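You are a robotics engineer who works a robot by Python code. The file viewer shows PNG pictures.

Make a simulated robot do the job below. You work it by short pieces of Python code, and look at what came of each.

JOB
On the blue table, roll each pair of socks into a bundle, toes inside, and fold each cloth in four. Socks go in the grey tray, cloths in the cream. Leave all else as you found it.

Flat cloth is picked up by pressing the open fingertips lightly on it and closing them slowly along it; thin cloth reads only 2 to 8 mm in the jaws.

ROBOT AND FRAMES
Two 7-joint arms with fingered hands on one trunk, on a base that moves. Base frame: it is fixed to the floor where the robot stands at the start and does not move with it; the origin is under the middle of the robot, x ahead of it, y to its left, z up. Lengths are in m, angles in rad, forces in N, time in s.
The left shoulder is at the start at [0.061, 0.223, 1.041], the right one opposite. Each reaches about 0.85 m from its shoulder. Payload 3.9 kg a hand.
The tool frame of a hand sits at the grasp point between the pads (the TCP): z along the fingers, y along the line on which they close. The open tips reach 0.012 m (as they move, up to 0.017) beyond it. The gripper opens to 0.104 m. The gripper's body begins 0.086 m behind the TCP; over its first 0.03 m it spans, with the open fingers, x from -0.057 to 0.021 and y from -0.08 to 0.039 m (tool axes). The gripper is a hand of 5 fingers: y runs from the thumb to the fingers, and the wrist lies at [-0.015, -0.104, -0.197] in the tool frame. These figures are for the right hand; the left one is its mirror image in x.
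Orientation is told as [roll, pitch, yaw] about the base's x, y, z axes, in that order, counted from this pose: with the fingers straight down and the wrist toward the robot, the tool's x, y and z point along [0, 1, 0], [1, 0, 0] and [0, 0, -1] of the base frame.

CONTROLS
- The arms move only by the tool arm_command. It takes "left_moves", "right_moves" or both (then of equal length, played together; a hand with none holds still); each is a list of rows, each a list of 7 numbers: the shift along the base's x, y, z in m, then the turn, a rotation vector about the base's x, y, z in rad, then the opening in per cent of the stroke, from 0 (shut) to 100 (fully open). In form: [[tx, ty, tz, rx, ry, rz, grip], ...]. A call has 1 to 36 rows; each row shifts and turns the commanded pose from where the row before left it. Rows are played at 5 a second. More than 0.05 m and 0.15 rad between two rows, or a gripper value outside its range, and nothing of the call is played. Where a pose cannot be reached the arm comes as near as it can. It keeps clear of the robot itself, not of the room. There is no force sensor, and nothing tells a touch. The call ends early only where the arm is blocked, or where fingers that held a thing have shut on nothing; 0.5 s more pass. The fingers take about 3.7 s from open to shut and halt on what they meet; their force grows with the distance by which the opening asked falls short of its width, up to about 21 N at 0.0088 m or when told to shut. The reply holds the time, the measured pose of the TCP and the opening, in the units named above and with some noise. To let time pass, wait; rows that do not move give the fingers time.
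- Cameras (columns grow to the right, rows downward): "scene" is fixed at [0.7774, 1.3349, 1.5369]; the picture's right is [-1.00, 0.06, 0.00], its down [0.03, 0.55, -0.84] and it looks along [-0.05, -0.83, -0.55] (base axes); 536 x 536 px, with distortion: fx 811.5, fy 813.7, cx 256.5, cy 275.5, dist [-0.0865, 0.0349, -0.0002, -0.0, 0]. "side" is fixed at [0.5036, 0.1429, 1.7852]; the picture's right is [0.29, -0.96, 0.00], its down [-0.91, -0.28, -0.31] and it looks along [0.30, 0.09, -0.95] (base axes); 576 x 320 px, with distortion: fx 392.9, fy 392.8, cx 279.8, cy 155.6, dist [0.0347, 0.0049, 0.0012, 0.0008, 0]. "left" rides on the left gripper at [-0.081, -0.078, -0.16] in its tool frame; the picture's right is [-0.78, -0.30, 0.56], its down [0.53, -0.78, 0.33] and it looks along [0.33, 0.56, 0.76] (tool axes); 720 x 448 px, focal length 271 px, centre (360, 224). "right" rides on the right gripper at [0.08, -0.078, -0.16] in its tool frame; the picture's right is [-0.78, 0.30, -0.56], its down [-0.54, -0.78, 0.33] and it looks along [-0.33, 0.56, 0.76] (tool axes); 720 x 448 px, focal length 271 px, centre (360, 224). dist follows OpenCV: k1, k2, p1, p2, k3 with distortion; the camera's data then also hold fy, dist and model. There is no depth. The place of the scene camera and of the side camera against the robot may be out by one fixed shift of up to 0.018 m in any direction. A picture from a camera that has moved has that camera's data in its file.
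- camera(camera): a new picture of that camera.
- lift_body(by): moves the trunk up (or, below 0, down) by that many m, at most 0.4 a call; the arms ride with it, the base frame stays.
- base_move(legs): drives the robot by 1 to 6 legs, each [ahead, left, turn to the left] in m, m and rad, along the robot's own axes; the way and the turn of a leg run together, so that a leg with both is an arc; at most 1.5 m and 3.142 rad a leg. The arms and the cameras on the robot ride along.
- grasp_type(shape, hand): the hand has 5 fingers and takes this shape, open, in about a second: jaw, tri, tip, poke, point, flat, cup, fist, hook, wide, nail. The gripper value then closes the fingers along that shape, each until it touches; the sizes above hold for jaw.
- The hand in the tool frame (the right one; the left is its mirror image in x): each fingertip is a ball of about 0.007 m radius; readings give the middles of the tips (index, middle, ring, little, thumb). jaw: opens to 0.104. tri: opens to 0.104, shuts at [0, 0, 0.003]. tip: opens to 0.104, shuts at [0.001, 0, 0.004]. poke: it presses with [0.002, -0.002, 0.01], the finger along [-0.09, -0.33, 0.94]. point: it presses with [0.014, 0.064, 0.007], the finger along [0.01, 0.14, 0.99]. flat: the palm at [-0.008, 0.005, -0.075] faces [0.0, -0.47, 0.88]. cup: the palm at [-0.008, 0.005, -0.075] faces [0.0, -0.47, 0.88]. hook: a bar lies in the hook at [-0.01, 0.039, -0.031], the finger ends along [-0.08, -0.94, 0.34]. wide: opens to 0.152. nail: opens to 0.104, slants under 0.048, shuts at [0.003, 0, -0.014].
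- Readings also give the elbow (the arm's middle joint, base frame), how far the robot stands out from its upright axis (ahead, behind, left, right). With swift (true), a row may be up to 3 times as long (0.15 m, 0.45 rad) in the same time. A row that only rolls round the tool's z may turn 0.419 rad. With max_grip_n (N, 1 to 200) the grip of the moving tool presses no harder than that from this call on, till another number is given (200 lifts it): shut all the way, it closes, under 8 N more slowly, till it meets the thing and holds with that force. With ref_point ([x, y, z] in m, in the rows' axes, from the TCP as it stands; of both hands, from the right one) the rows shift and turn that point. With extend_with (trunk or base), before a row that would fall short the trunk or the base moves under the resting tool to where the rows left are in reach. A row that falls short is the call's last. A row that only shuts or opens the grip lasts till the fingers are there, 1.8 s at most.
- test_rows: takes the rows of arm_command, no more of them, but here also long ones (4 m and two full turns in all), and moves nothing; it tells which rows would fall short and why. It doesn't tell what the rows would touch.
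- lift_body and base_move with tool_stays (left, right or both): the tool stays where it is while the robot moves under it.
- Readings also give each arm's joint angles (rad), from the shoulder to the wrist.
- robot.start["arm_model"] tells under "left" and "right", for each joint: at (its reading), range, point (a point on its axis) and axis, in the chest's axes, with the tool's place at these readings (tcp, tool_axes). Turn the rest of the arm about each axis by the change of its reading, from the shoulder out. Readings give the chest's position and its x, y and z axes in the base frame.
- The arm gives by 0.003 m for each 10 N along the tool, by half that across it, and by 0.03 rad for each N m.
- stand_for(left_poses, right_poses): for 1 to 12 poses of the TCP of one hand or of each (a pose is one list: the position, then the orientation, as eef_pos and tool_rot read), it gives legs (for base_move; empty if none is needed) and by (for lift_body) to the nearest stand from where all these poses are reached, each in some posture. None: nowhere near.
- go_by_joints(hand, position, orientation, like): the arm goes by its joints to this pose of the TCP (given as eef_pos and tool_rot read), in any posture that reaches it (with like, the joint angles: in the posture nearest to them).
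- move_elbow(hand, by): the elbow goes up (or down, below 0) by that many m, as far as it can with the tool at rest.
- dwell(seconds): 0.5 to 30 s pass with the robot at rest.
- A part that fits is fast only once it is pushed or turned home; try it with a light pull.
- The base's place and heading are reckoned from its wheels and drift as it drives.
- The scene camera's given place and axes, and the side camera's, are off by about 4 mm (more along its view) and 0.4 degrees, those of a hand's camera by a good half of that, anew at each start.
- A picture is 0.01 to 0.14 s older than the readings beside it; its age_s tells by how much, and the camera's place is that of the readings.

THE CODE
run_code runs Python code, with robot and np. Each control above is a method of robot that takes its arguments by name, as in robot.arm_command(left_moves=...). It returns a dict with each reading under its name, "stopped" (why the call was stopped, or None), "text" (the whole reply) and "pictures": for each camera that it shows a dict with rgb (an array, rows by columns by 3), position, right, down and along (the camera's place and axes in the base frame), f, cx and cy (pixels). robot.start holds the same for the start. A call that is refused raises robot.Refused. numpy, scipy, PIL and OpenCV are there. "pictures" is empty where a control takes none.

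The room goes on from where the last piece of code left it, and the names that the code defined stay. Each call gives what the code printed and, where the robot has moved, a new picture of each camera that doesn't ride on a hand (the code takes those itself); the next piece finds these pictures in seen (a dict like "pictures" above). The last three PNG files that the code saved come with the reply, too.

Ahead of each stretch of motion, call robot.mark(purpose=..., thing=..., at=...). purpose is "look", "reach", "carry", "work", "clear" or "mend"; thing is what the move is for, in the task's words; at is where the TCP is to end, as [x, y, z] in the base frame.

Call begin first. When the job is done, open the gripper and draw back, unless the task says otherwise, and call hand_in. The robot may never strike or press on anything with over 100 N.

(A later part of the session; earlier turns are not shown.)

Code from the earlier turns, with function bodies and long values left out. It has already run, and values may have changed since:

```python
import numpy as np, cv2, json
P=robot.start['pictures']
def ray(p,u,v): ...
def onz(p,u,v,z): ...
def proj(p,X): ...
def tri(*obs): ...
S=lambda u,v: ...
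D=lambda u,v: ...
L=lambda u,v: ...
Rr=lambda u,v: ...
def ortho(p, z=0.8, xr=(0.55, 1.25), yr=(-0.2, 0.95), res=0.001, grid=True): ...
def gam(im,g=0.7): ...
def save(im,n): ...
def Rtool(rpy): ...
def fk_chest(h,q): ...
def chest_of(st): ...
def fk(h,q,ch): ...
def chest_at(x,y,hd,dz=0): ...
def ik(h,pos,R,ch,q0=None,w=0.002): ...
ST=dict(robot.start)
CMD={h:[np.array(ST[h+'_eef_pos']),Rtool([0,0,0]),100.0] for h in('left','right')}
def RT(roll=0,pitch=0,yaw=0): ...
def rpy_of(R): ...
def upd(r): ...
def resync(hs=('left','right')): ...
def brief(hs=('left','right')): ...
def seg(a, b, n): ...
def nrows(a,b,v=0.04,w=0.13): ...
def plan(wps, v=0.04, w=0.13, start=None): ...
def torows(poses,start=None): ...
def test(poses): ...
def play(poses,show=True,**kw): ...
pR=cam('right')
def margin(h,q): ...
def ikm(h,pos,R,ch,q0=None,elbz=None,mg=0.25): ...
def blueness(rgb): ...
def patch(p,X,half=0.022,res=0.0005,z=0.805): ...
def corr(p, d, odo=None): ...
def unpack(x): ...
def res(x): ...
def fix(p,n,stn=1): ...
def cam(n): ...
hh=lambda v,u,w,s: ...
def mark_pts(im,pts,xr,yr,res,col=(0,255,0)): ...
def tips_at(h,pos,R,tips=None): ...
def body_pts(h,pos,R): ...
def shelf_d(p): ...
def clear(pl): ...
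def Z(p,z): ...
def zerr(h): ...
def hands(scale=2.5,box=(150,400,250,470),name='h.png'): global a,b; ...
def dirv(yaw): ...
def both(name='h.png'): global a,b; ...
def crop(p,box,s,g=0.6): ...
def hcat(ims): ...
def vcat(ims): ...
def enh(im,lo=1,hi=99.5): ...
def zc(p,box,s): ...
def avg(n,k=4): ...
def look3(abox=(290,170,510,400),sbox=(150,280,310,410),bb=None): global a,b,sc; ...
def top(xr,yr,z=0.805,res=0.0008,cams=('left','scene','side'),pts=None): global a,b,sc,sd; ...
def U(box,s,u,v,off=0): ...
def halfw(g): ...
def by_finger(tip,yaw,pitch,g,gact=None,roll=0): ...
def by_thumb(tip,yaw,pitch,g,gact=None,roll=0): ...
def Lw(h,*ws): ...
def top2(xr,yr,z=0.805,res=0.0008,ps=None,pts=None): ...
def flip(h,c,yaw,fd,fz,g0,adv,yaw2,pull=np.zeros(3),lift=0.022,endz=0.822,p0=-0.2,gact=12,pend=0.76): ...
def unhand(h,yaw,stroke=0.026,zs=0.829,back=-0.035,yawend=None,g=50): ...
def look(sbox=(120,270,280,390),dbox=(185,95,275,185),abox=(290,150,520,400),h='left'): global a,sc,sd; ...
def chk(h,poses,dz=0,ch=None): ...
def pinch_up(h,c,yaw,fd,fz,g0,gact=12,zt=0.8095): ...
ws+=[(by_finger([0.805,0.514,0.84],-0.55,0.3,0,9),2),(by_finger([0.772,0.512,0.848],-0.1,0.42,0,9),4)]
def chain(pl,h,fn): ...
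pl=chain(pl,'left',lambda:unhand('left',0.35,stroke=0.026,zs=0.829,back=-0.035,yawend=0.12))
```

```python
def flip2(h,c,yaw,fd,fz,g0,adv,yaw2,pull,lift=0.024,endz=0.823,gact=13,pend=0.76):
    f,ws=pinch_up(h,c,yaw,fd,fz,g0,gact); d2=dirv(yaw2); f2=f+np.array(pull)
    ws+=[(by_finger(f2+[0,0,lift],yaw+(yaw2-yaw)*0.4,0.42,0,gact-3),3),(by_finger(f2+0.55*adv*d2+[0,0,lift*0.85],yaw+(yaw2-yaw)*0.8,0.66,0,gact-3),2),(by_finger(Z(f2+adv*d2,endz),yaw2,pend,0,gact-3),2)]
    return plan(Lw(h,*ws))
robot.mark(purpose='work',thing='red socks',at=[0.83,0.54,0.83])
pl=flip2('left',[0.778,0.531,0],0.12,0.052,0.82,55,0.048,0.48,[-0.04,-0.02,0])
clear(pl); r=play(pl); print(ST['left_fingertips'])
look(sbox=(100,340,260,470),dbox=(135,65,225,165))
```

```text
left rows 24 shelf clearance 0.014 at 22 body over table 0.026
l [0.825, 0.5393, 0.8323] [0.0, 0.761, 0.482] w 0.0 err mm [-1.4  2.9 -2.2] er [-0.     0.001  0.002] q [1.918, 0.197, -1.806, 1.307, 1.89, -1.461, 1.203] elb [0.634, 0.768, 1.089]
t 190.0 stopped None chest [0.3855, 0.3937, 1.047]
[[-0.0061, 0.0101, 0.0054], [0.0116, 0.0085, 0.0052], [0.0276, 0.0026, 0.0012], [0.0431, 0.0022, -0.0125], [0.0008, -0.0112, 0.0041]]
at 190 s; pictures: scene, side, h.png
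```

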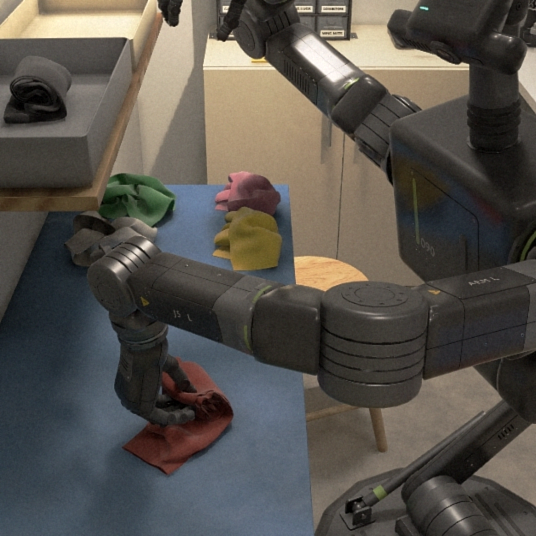

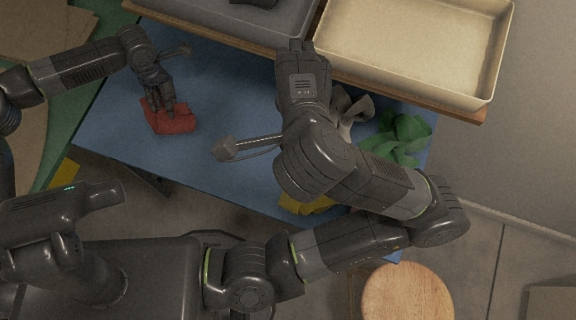

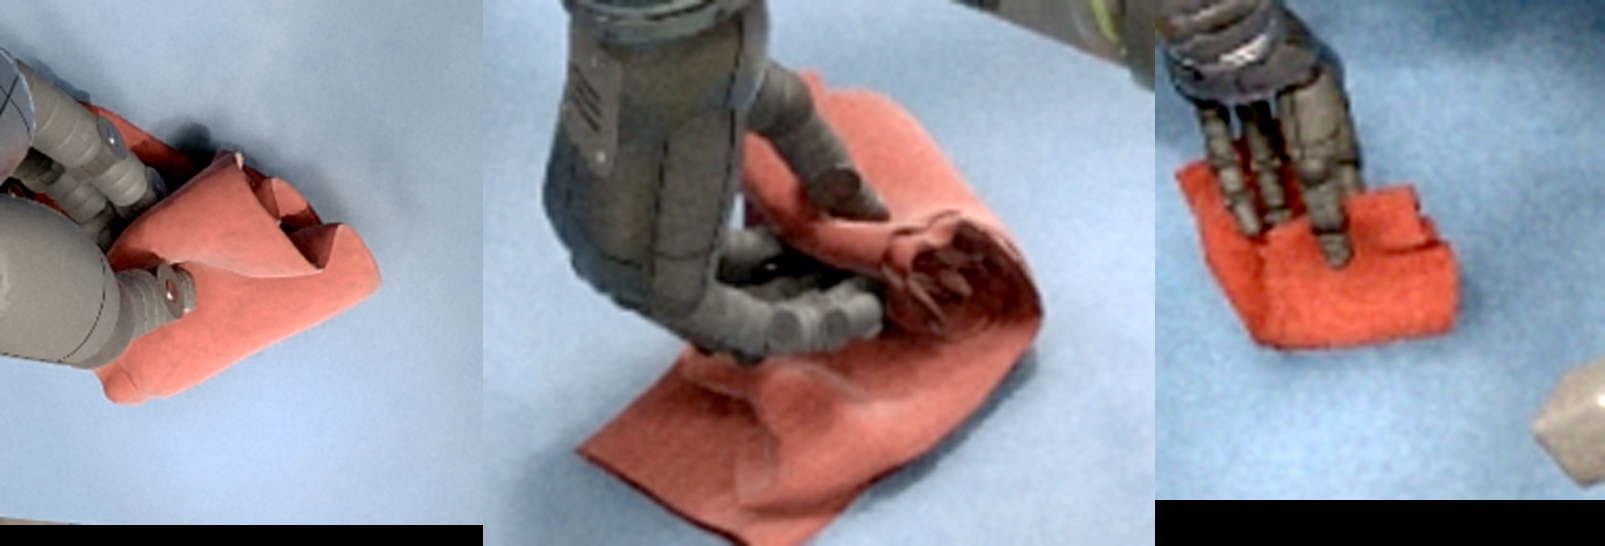

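```python
p=CMD['left']
pl=plan(Lw('left',((p[0]+[-0.002,0.02,-0.001],RT(0,0.74,0.62),0),2)))
pl=chain(pl,'left',lambda:unhand('left',0.62,stroke=0.026,zs=0.831,back=-0.03,yawend=0.4))
clear(pl); r=play(pl); look(sbox=(100,345,260,485),dbox=(120,60,220,160)); top2((0.72,0.98),(0.45,0.71),0.81,0.0006)
```

```text
left rows 16 shelf clearance 0.019 at 0 body over table 0.026
l [0.8174, 0.5475, 0.8824] [0.005, -0.051, 0.398] w 0.0513 err mm [-2.4  3.3 -2.1] er [ 0.005  0.001 -0.002] q [2.238, 0.264, -1.951, 2.002, 1.201, -1.314, 1.874] elb [0.594, 0.777, 1.185]
t 194.0 stopped None chest [0.385, 0.3935, 1.0475]
at 194 s; pictures: scene, side, h.png, o.png
```

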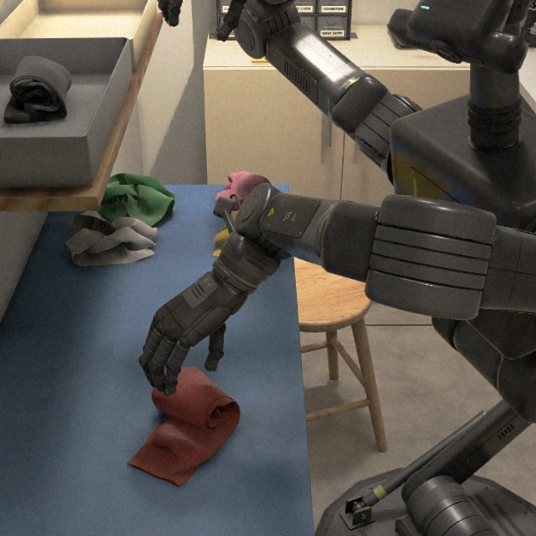

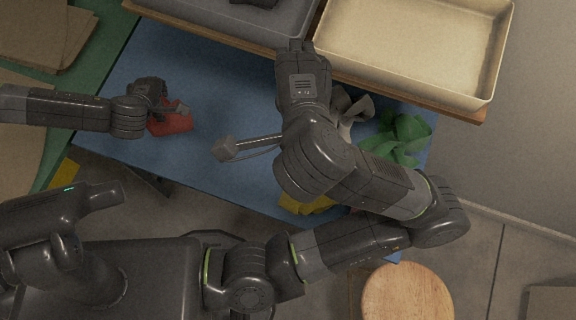

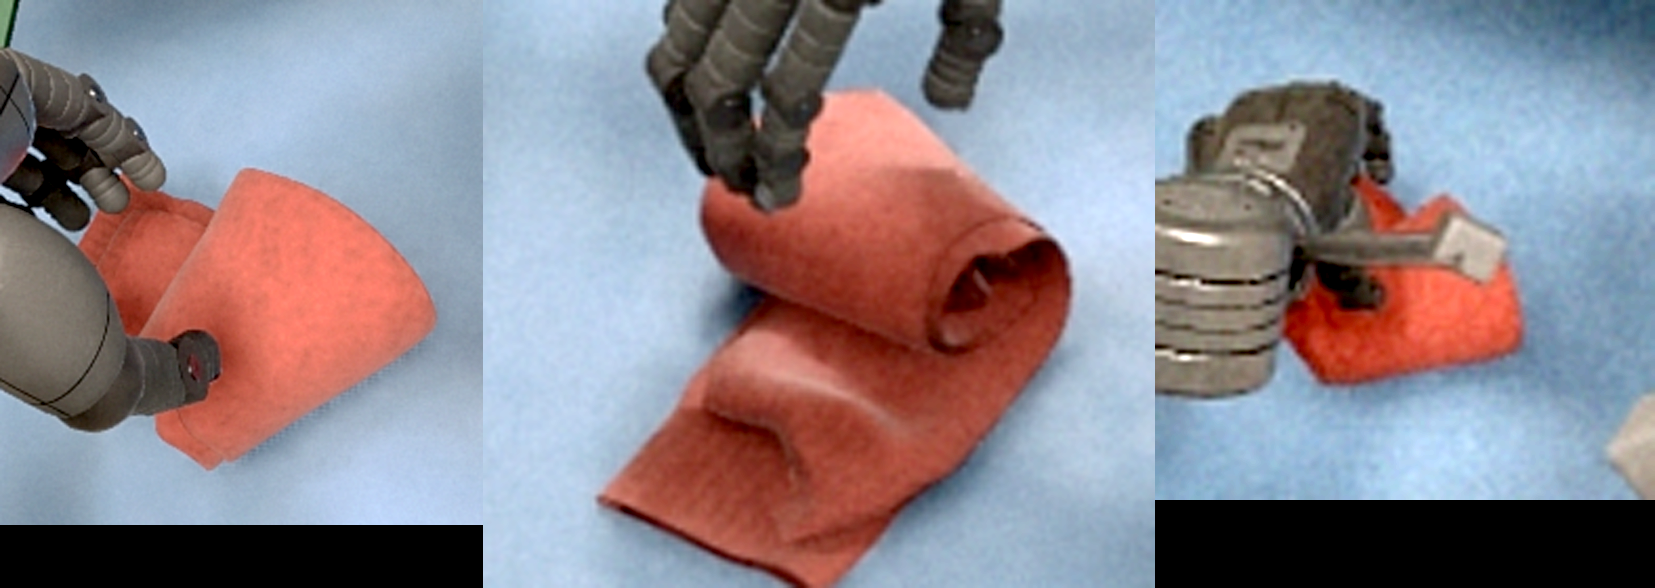

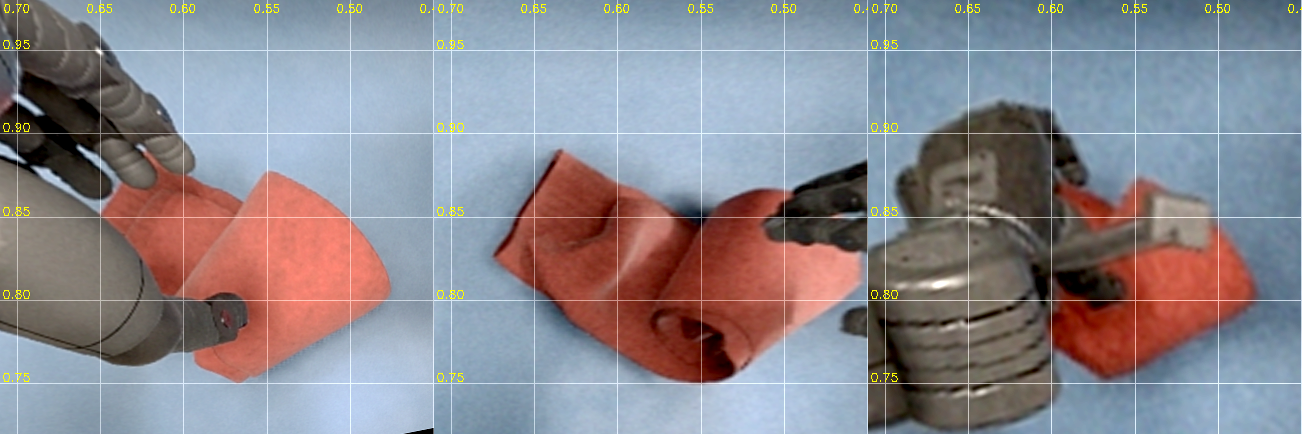

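```python
robot.mark(purpose='work',thing='red socks',at=[0.84,0.595,0.83])
pl=flip2('left',[0.775,0.524,0],0.70,0.053,0.822,56,0.058,0.98,[-0.008,-0.002,0],endz=0.824,gact=15)
clear(pl); r=robot.test_rows(**torows(pl)); print(r['text'][:200])
if 'short' not in r['text']:
    r=play(pl); print(ST['left_fingertips'])
    look(sbox=(100,355,260,495),dbox=(115,55,215,155))
```

```text
left rows 25 shelf clearance 0.026 at 22 body over table 0.027
every row is in reach
left fingertips at the last pose, as now bent (base frame): [[0.85, 0.616, 0.809], [0.836, 0.625, 0.809], [0.824, 0.637, 0.812], [0.818, 0.654, 0.818], [0.819, 0.579, 0.855]]
l [0.8337, 0.6018, 0.8338] [0.005, 0.759, 0.984] w 0.017 err mm [-2.1  3.5 -2.4] er [0.003 0.002 0.001] q [1.894, 0.398, -1.763, 1.395, 1.84, -1.457, 1.604] elb [0.599, 0.823, 1.081]
t 199.5 stopped None chest [0.3855, 0.3938, 1.047]
[[-0.006, 0.0154, 0.003], [0.0111, 0.0154, 0.0035], [0.0286, 0.0123, 0.0009], [0.0429, 0.0133, -0.0117], [-0.0007, -0.0117, 0.0027]]
at 201 s; pictures: scene, side, h.png
```

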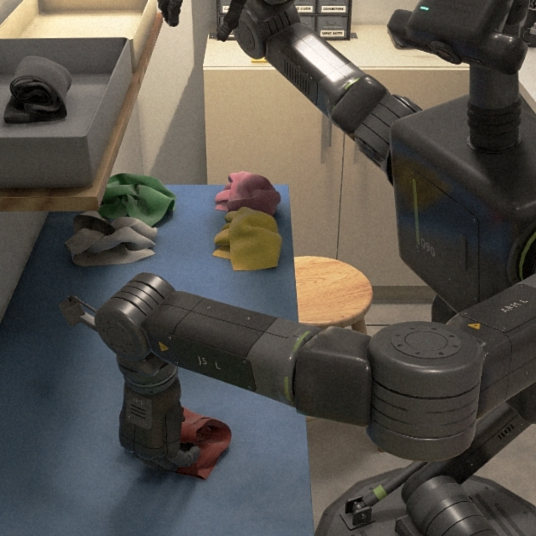

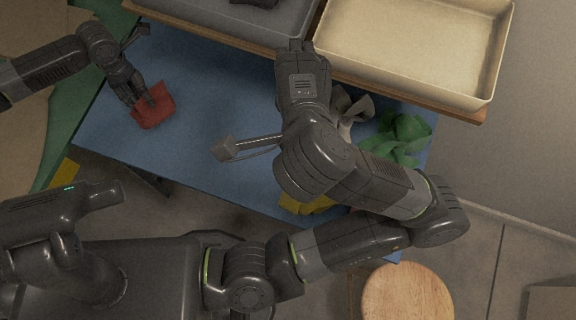

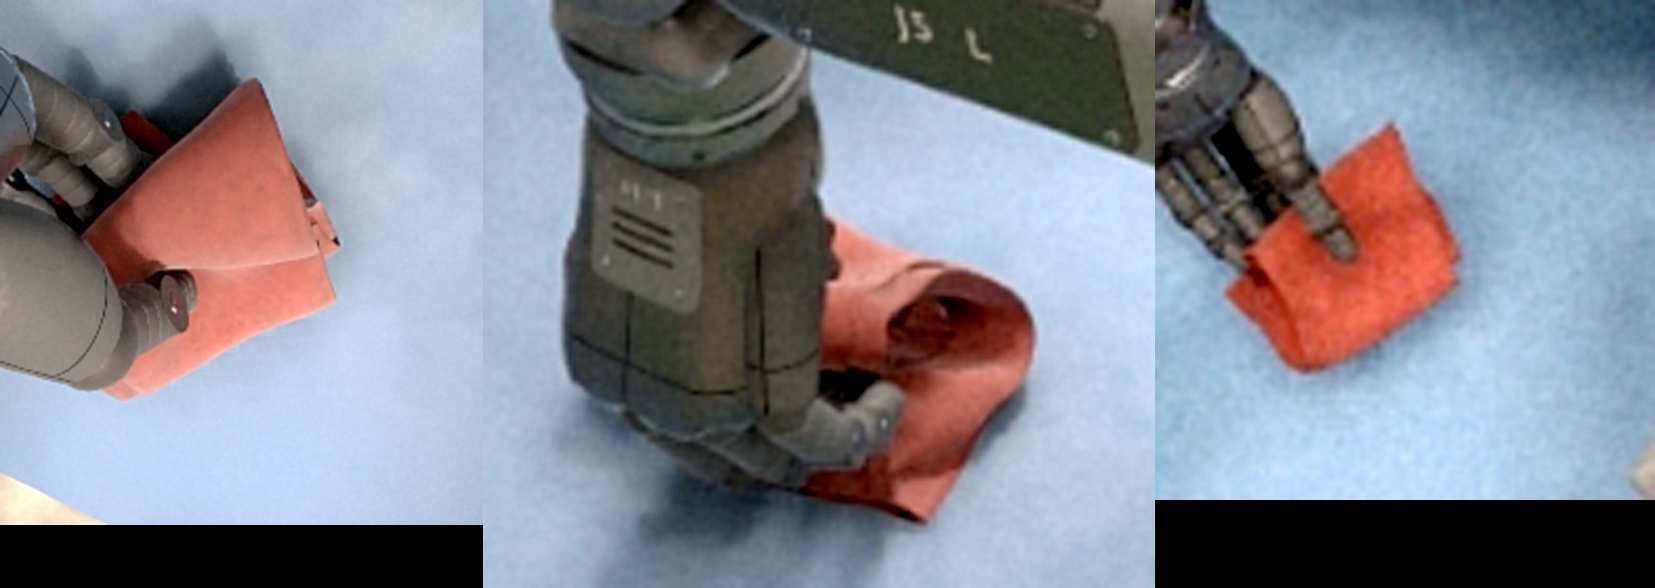

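```python
p=CMD['left']
pl=plan(Lw('left',((p[0]+[-0.004,0.012,-0.001],RT(0,0.74,1.03),0),2)))
pl=chain(pl,'left',lambda:unhand('left',1.03,stroke=0.028,zs=0.833,back=-0.035,yawend=0.98,g=75))
clear(pl); r=play(pl); look(sbox=(100,365,260,505),dbox=(110,50,210,150)); top2((0.72,0.98),(0.47,0.73),0.82,0.0006,pts=tips_at('left',CMD['left'][0],CMD['left'][1]))
for dz in(0,0.1):
    print(dz); chk('left',[([0.84,0.60,0.82],RT(0,0,1.03)),([0.79,0.58,0.95],RT(0,-0.05,0.5)),([0.79,0.53,1.12],RT(0,-0.3,0.1)),([0.83,0.50,1.28],RT(0,-0.5,-0.05)),([0.99,0.48,1.27],RT(0,-0.45,-0.1)),([0.995,0.48,1.175],RT(0,-0.2,-0.1))],dz)
```

```text
left rows 16 shelf clearance 0.045 at 3 body over table 0.027
l [0.83, 0.6105, 0.8826] [-0.002, -0.056, 0.984] w 0.0764 err mm [-2.6  3.3 -2.5] er [ 0.004 -0.005  0.004] q [2.213, 0.229, -1.972, 1.826, 1.358, -1.587, 2.189] elb [0.604, 0.769, 1.176]
t 208.2 stopped None chest [0.3856, 0.3935, 1.0463]
0
  l [0.84 0.6  0.82] [0.   0.   1.03] e 0.0 [ 2.08  0.17 -2.02  1.74  1.31 -1.53  2.25] mg 0.48 elb [0.63 0.76 1.14] sh 0.10
  l [0.79 0.58 0.95] [-0.   -0.05  0.5 ] e 0.0 [ 2.34  0.4  -1.83  2.06  1.35 -1.45  1.82] mg 0.45 elb [0.56 0.81 1.21] sh 0.15
  l [0.79 0.53 1.12] [ 0.  -0.3  0.1] e 0.0 [ 2.54  0.45 -1.58  1.98  1.43 -1.36  1.38] mg 0.43 elb [0.51 0.8  1.26] sh 0.21
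  l [0.83 0.5  1.28] [-0.   -0.5  -0.05] e 0.0 [ 2.63  0.34 -1.45  1.55  1.48 -1.27  1.01] mg 0.33 elb [0.5  0.77 1.29] sh 0.25
  l [0.99 0.48 1.27] [ 0.   -0.45 -0.1 ] e 0.0 [ 2.44 -0.06 -1.47  0.77  1.51 -1.12  0.55] mg 0.34 elb [0.6  0.66 1.25] sh 0.14
  l [0.995 0.48  1.175] [ 0.  -0.2 -0.1] e 0.0 [ 2.33 -0.12 -1.49  0.72  1.57 -1.24  0.49] mg 0.28 elb [0.62 0.65 1.22] sh 0.08
0.1
  l [0.84 0.6  0.82] [0.   0.   1.03] e 0.0 [ 1.89  0.12 -2.13  1.66  1.15 -1.44  2.35] mg 0.43 elb [0.65 0.74 1.17] sh 0.10
  l [0.79 0.58 0.95] [-0.   -0.05  0.5 ] e 0.0 [ 2.2   0.33 -2.02  2.12  1.12 -1.36  2.03] mg 0.4 elb [0.59 0.8  1.27] sh 0.15
  l [0.79 0.53 1.12] [ 0.  -0.3  0.1] e 0.0 [ 2.48  0.44 -1.77  2.18  1.21 -1.26  1.65] mg 0.33 elb [0.52 0.81 1.34] sh 0.21
  l [0.83 0.5  1.28] [-0.   -0.5  -0.05] e 0.0 [ 2.59  0.41 -1.61  1.87  1.33 -1.15  1.29] mg 0.37 elb [0.5  0.79 1.37] sh 0.25
  l [0.99 0.48 1.27] [ 0.   -0.45 -0.1 ] e 0.0 [ 2.37  0.09 -1.64  1.19  1.38 -0.97  0.88] mg 0.49 elb [0.6  0.71 1.33] sh 0.15
  l [0.995 0.48  1.175] [ 0.  -0.2 -0.1] e 0.0 [ 2.24  0.02 -1.66  1.09  1.5  -1.06  0.75] mg 0.42 elb [0.63 0.7  1.29] sh 0.08
at 208 s; pictures: scene, side, h.png, o.png
```

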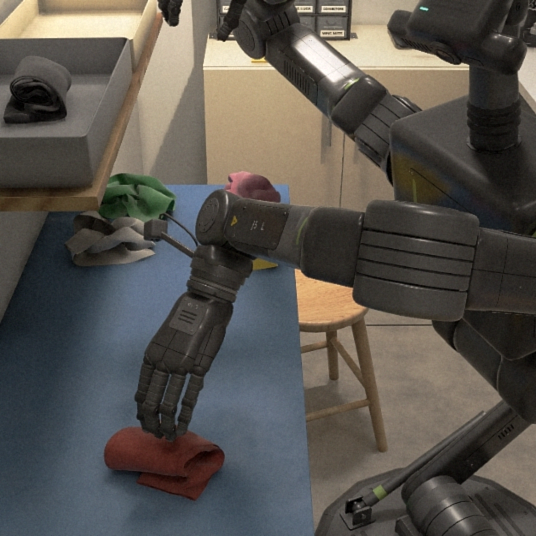

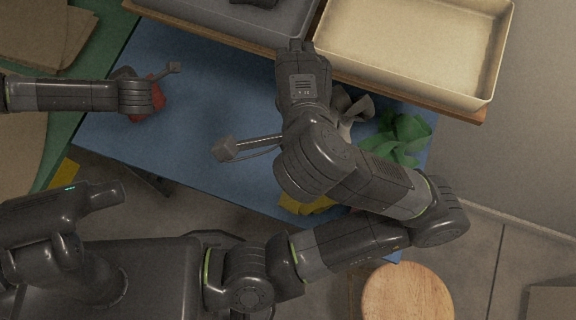

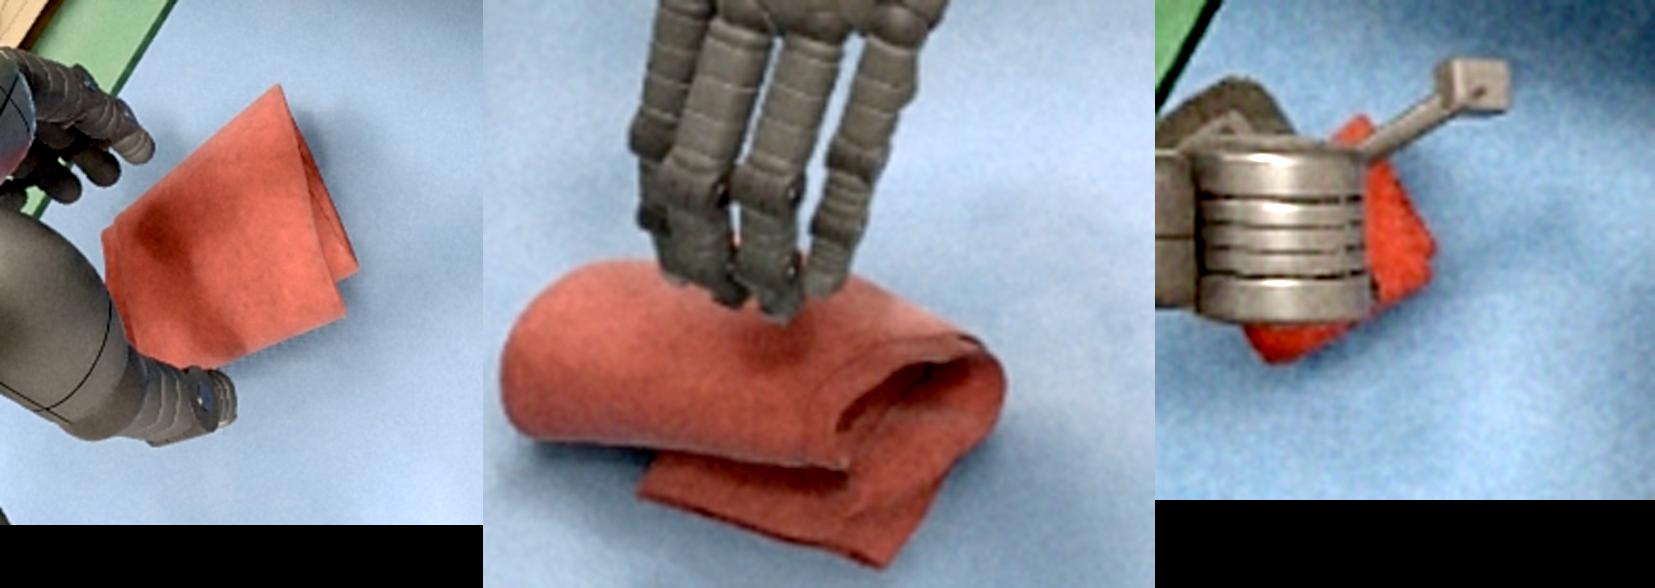

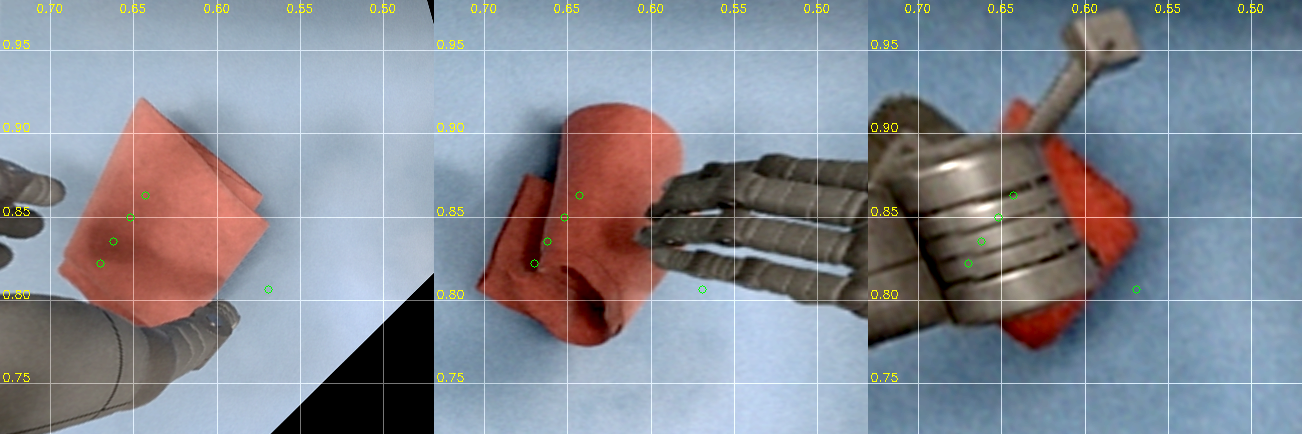

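```python
pG=np.array([0.847,0.629,0.8175])
robot.mark(purpose='reach',thing='red sock bundle',at=pG.tolist())
pl=plan(Lw('left',((Z(pG,0.86),RT(0,-0.02,1.0),98),4),((pG,None,98),3),((pG,None,0),18),((pG,None,0),2)))
r=play(pl,max_grip_n=8); print(ST['left_fingertips'])
robot.mark(purpose='carry',thing='red sock bundle',at=[0.99,0.48,1.175])
r=play(plan(Lw('left',(([0.825,0.615,0.87],RT(0,0,0.85),0),3),(([0.795,0.58,0.95],RT(0,-0.05,0.45),0),4))))
look(sbox=(120,270,290,420),dbox=(70,50,190,160))
```

```text
l [0.8448, 0.6322, 0.8151] [-0.003, -0.019, 1.0] w 0.0208 err mm [-2.2  3.2 -2.4] er [-0.002 -0.002 -0.   ] q [2.082, 0.243, -2.058, 1.765, 1.248, -1.484, 2.204] elb [0.616, 0.779, 1.136]
t 215.3 stopped None chest [0.3854, 0.3937, 1.0472]
[[-0.0055, 0.0174, 0.0041], [0.0107, 0.0157, 0.0028], [0.0279, 0.0138, 0.0016], [0.0433, 0.0149, -0.0122], [-0.0007, -0.0139, 0.002]]
l [0.7925, 0.5825, 0.9477] [-0.002, -0.052, 0.452] w 0.0159 err mm [-2.5  2.5 -2.3] er [-0.001 -0.003  0.002] q [2.353, 0.414, -1.857, 2.07, 1.342, -1.4, 1.784] elb [0.55, 0.811, 1.21]
t 217.2 stopped None chest [0.3847, 0.3938, 1.0473]
at 218 s; pictures: scene, side, h.png
```

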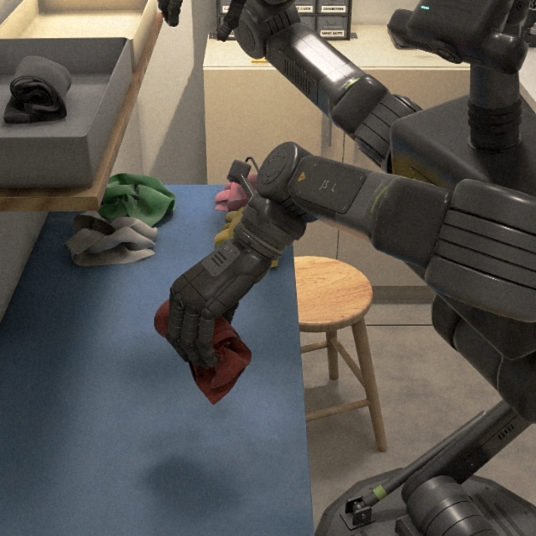

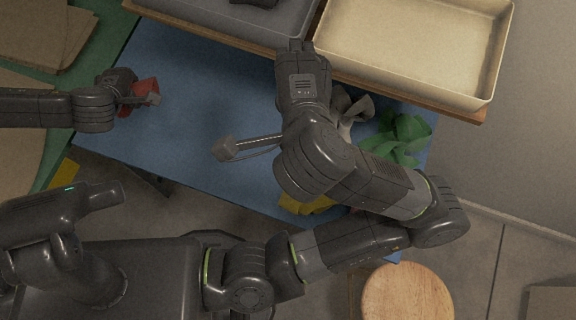

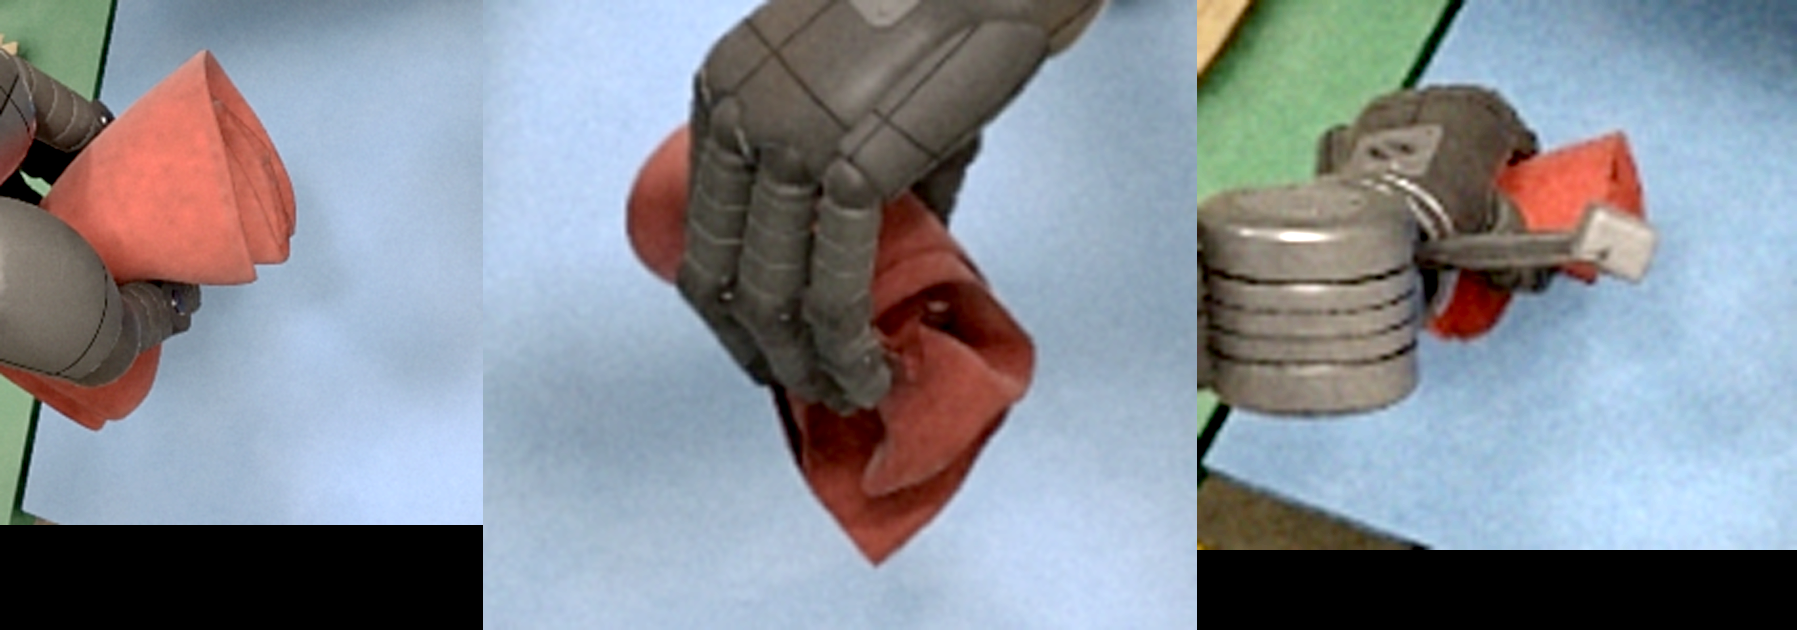

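```python
CMD['left'][0]=CMD['left'][0]+[-0.0018,0.0025,-0.0015]
pl=plan(Lw('left',(([0.79,0.54,1.11],RT(0,-0.28,0.12),0),5),(([0.81,0.505,1.25],RT(0,-0.45,-0.03),0),4),(([0.87,0.49,1.295],RT(0,-0.48,-0.06),0),2),(([0.995,0.475,1.275],RT(0,-0.42,-0.08),0),4),
     (([1.015,0.475,1.212],RT(0,-0.32,-0.08),0),3),(([0.992,0.475,1.18],RT(0,-0.2,-0.08),0),3)))
clear({'left':pl['left'][:13]}); r=robot.test_rows(**torows(pl)); print(r['text'][:300])
if 'short' not in r['text']:
    r=play(pl)
    a=avg('left',2); sc=avg('scene',3)
    save(hcat([gam(a['rgb']),zc(sc,(0,20,150,190),3)]),'h.png')
```

```text
left rows 13 shelf clearance 0.058 at 5 body over table 0.204
every row is in reach
left fingertips at the last pose, as now bent (base frame): [[1.006, 0.468, 1.178], [1.007, 0.485, 1.178], [1.004, 0.502, 1.18], [1.003, 0.517, 1.193], [0.979, 0.474, 1.175]]
l [0.9914, 0.4757, 1.1795] [-0.002, -0.201, -0.075] w 0.013 err mm [-0.6  0.7 -0.5] er [-0.002 -0.001  0.005] q [2.354, -0.124, -1.515, 0.731, 1.588, -1.244, 0.532] elb [0.616, 0.649, 1.224]
t 222.9 stopped None chest [0.3858, 0.3931, 1.047]
at 224 s; pictures: scene, side, h.png
```

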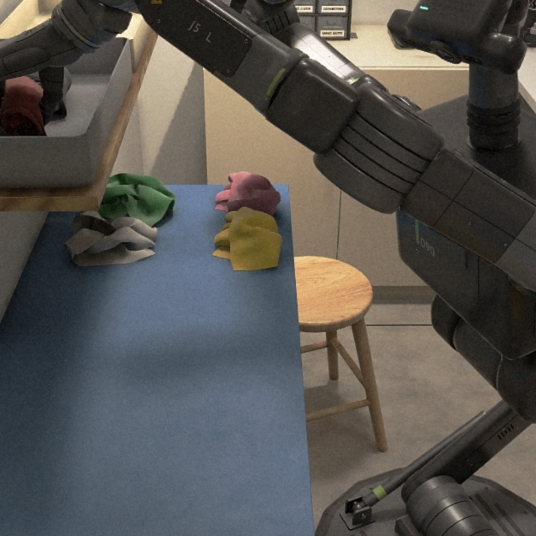

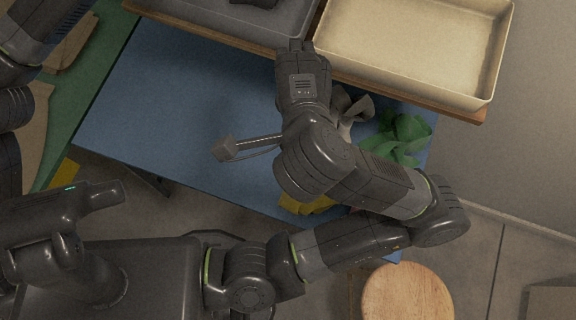

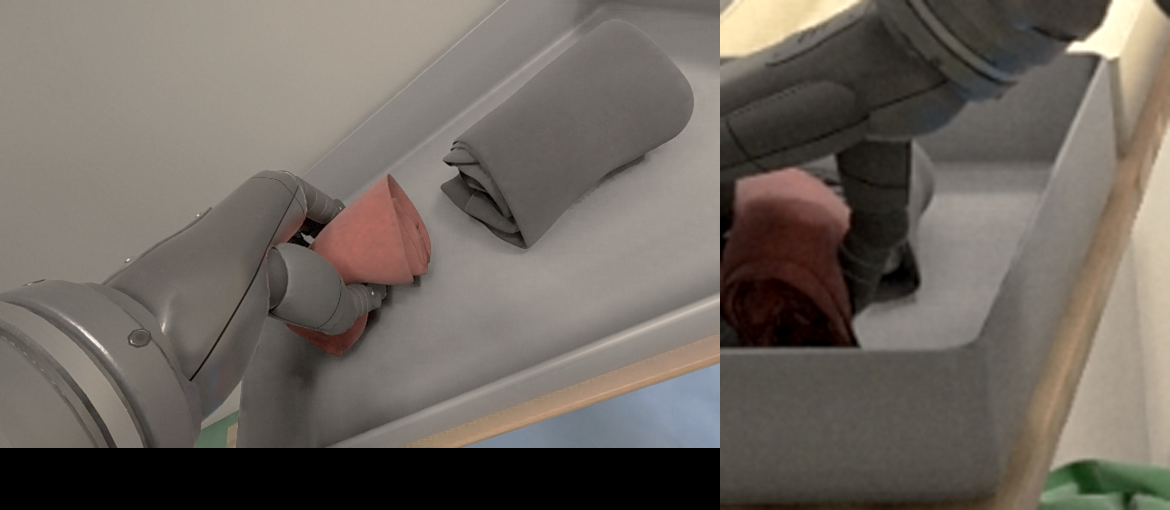

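```python
robot.mark(purpose='clear',thing='red sock bundle',at=[0.92,0.48,1.28])
pl=plan(Lw('left',(([0.997,0.475,1.167],RT(0,-0.12,-0.08),0),2),(([0.995,0.475,1.167],None,78),11),(([0.995,0.475,1.167],None,78),1),(([0.99,0.478,1.245],RT(0,-0.3,-0.08),78),3),(([0.93,0.49,1.285],RT(0,-0.42,-0.08),65),2)))
r=play(pl,max_grip_n=10)
a=avg('left',2); sc=avg('scene',4)
save(hcat([gam(a['rgb']),zc(sc,(0,20,130,150),3.5)]),'h.png')
```

```text
l [0.929, 0.4906, 1.2845] [0.0, -0.421, -0.079] w 0.0694 err mm [-1.   0.6 -0.5] er [-0.    -0.001  0.001] q [2.541, 0.086, -1.491, 1.04, 1.557, -1.208, 0.695] elb [0.561, 0.702, 1.274]
t 230.6 stopped None chest [0.3857, 0.3933, 1.0464]
at 231 s; pictures: scene, side, h.png
```

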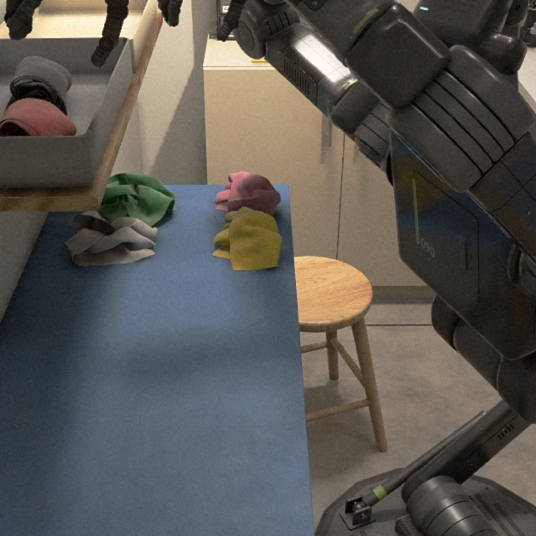

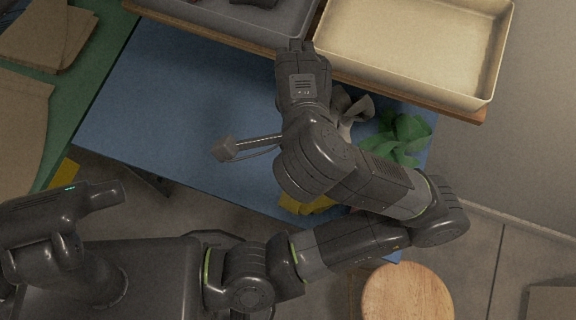

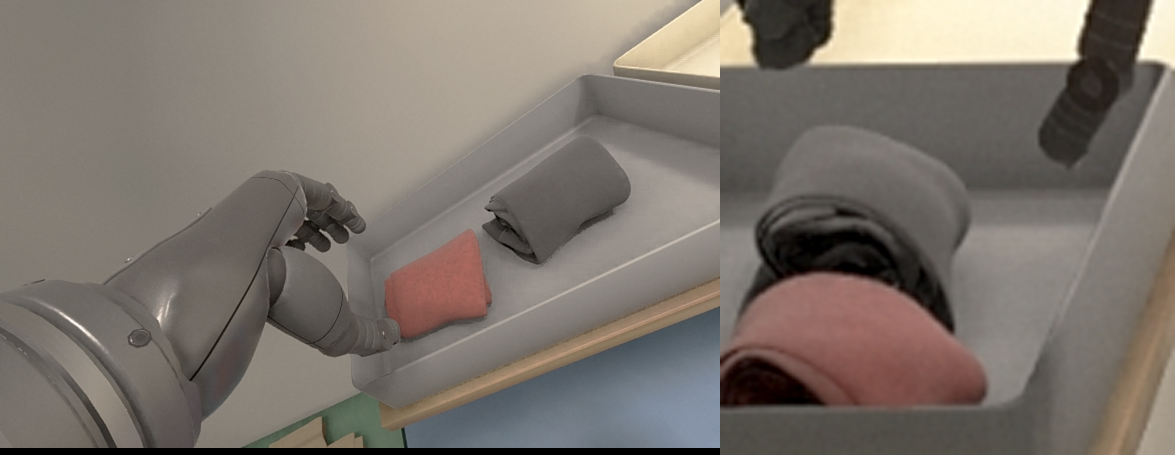

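```python
qR=[1.73,0.9,-1.45,2.0,-2.15,1.3,-2.0]; qL=[1.73,0.8,-1.45,2.0,1.2,-1.1,0.8]
TS=[('right',[0.72,0.34,1.20],0,-0.5,0.4),('right',[0.70,0.27,1.10],0,-0.3,0.3),('right',[0.63,0.27,0.90],0,0.15,0.2),('right',[0.93,0.27,0.88],0,-0.35,0.2),('right',[0.70,0.27,0.82],0,-0.2,0.2),
    ('right',[0.97,0.12,1.17],0,-0.3,0),('right',[0.97,-0.02,1.17],0,-0.3,0),('right',[0.92,-0.06,0.83],0,0,0),('right',[0.75,0.30,0.82],0,0,1.5),
    ('left',[0.70,0.45,0.95],0,-0.5,-0.6),('left',[0.70,0.53,1.10],0,-0.3,-0.3),('left',[0.63,0.53,0.90],0,0.15,-0.2),('left',[0.93,0.51,0.88],0,-0.35,-0.2),('left',[0.75,0.5,0.82],0,0,-1.6)]
for b_ in[(0.24,0.36,-0.055,0.0),(0.24,0.36,-0.055,0.12),(0.28,0.34,-0.055,0.12),(0.26,0.33,-0.055,0.2)]:
    ch=chest_at(*b_); out=[]
    for h,p_,r_,pi,yw in TS:
        q,e,pts=ikm(h,np.array(p_),RT(r_,pi,yw),ch,q0=qR if h=='right' else qL); m=margin(h,q)
        out.append('%s%.2f(j%d)'%('X%.3f:'%e if e>0.002 else '',m.min(),m.argmin()+1))
    print(b_,out)
save(vcat([hcat([zc(P['side'],(270,70,440,250),4),zc(P['scene'],(55,160,295,280),3.5)]),hcat([zc(P['right'],(30,0,390,230),2.2),zc(pR,(80,0,390,190),2.4)])]),'h.png')
```

```text
(0.24, 0.36, -0.055, 0.0) ['0.60(j6)', '0.42(j4)', '0.23(j4)', '0.43(j5)', '0.21(j4)', '0.24(j7)', 'X0.014:0.00(j7)', '0.08(j7)', 'X0.040:0.00(j3)', '0.03(j4)', '0.32(j4)', '0.08(j4)', '0.87(j4)', '0.78(j6)']
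(0.24, 0.36, -0.055, 0.12) ['0.35(j4)', '0.20(j4)', '0.22(j4)', '0.19(j5)', 'X0.005:0.00(j5)', '0.47(j7)', '0.13(j7)', '0.05(j7)', 'X0.027:0.00(j3)', '0.08(j4)', '0.09(j4)', '0.07(j4)', '0.95(j4)', '0.92(j6)']
(0.28, 0.34, -0.055, 0.12) ['0.27(j4)', '0.10(j4)', '0.12(j4)', '0.13(j5)', 'X0.002:0.00(j5)', '0.62(j7)', '0.27(j7)', '0.28(j7)', 'X0.015:0.00(j3)', 'X0.013:0.00(j4)', 'X0.008:0.00(j4)', 'X0.018:0.00(j4)', '0.77(j4)', '0.79(j4)']
(0.26, 0.33, -0.055, 0.2) ['0.23(j4)', '0.11(j4)', '0.29(j4)', 'X0.003:0.00(j5)', 'X0.018:0.00(j3)', '0.66(j5)', '0.36(j7)', '0.24(j7)', 'X0.009:0.00(j3)', '0.16(j4)', 'X0.008:0.00(j4)', '0.10(j4)', '1.00(j4)', '1.03(j6)']
at 231 s; pictures: h.png
```

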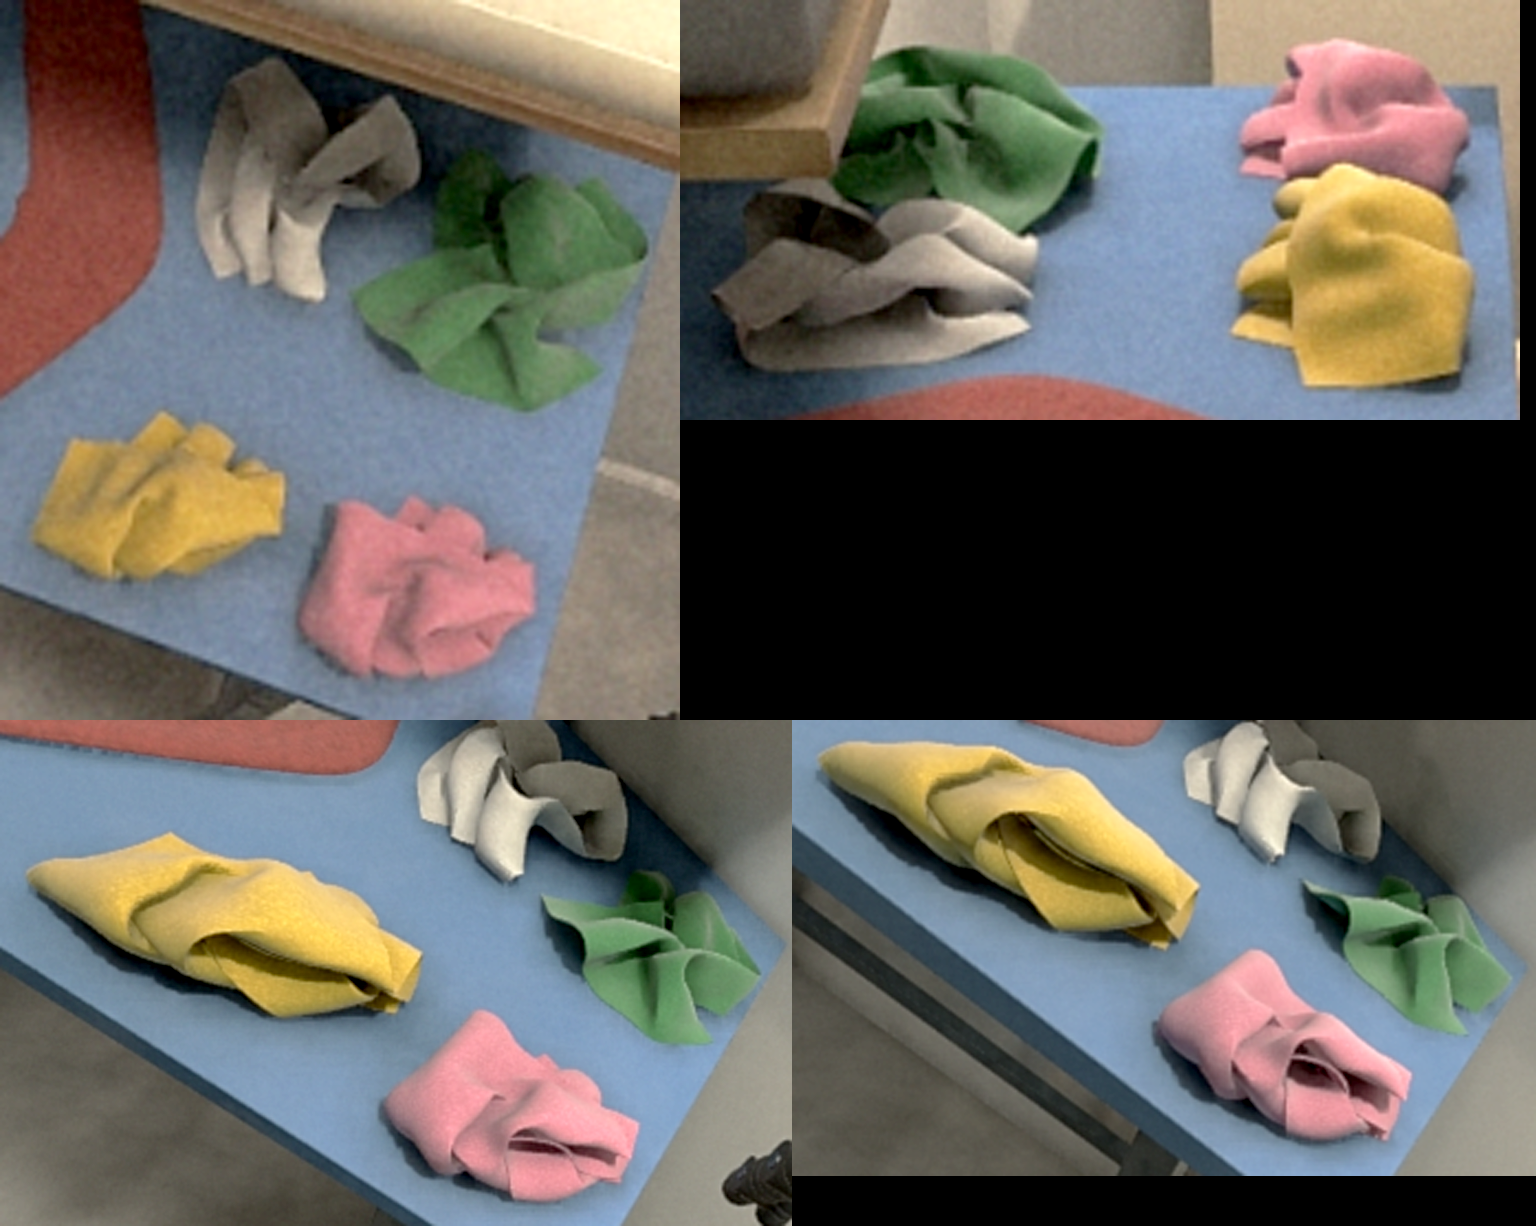

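```python
robot.mark(purpose='reach',thing='yellow cloth',at=[0.735,0.185,0.82])
r=robot.base_move(legs=[[-0.128,-0.041,-0.39]]); upd(r); resync(); print(ST['robot x, y, heading'],ST['stopped']); brief()
a=avg('left',2); b=avg('right',2); sc=avg('scene',3); sd=avg('side',3)
save(gam(np.hstack([a['rgb'],b['rgb']])),'h.png')
```

```text
[0.2441, 0.33, -0.045] None
l [0.8055, 0.2112, 1.285] [0.0, -0.421, -0.466] w 0.0694 err mm [0. 0. 0.] er [0. 0. 0.] q [2.541, 0.086, -1.489, 1.042, 1.557, -1.208, 0.695] elb [0.545, 0.546, 1.274]
r [0.5755, 0.0128, 1.2188] [0.002, -0.4, -0.037] w 0.0618 err mm [0. 0. 0.] er [0. 0. 0.] q [2.534, 1.203, -1.035, 2.086, -1.504, 1.859, -2.278] elb [0.367, -0.2, 1.141]
t 232.8 stopped None chest [0.2661, 0.3263, 1.0465]
at 233 s; pictures: scene, side, h.png
```

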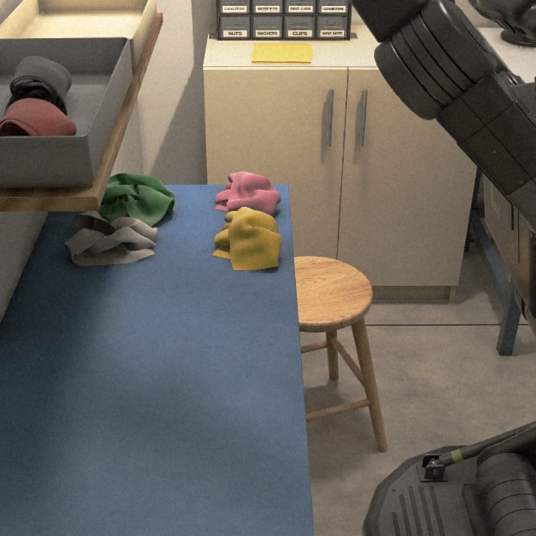

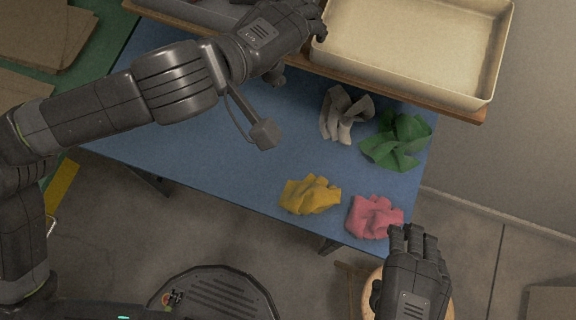

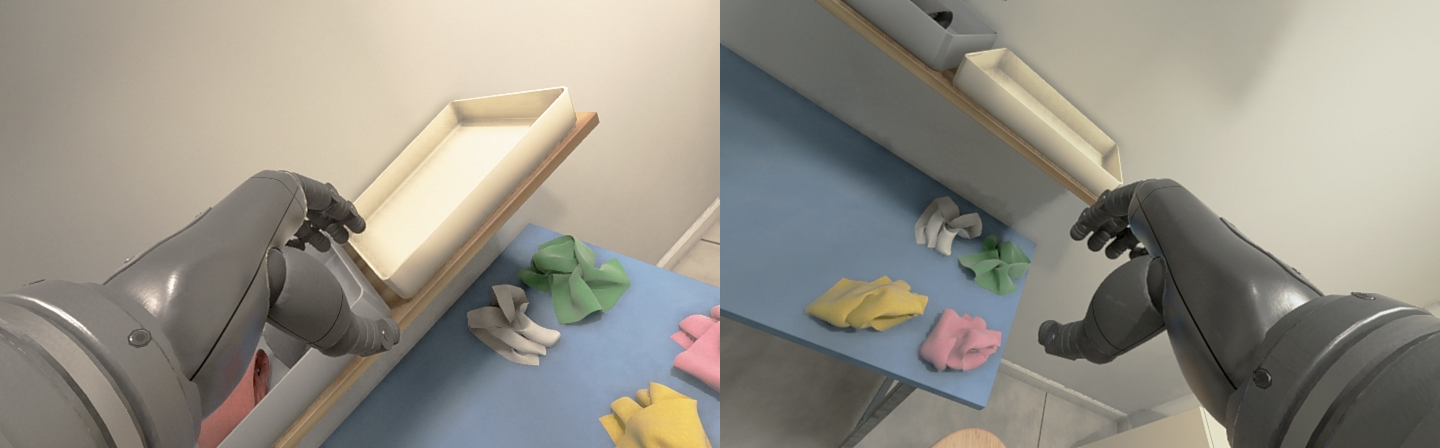

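```python
xr=(0.60,1.12);yr=(-0.16,0.26)
top2(xr,yr,0.802,0.0011,ps=(a,b,sd,sc))
```

```text
at 233 s; pictures: o.png
```

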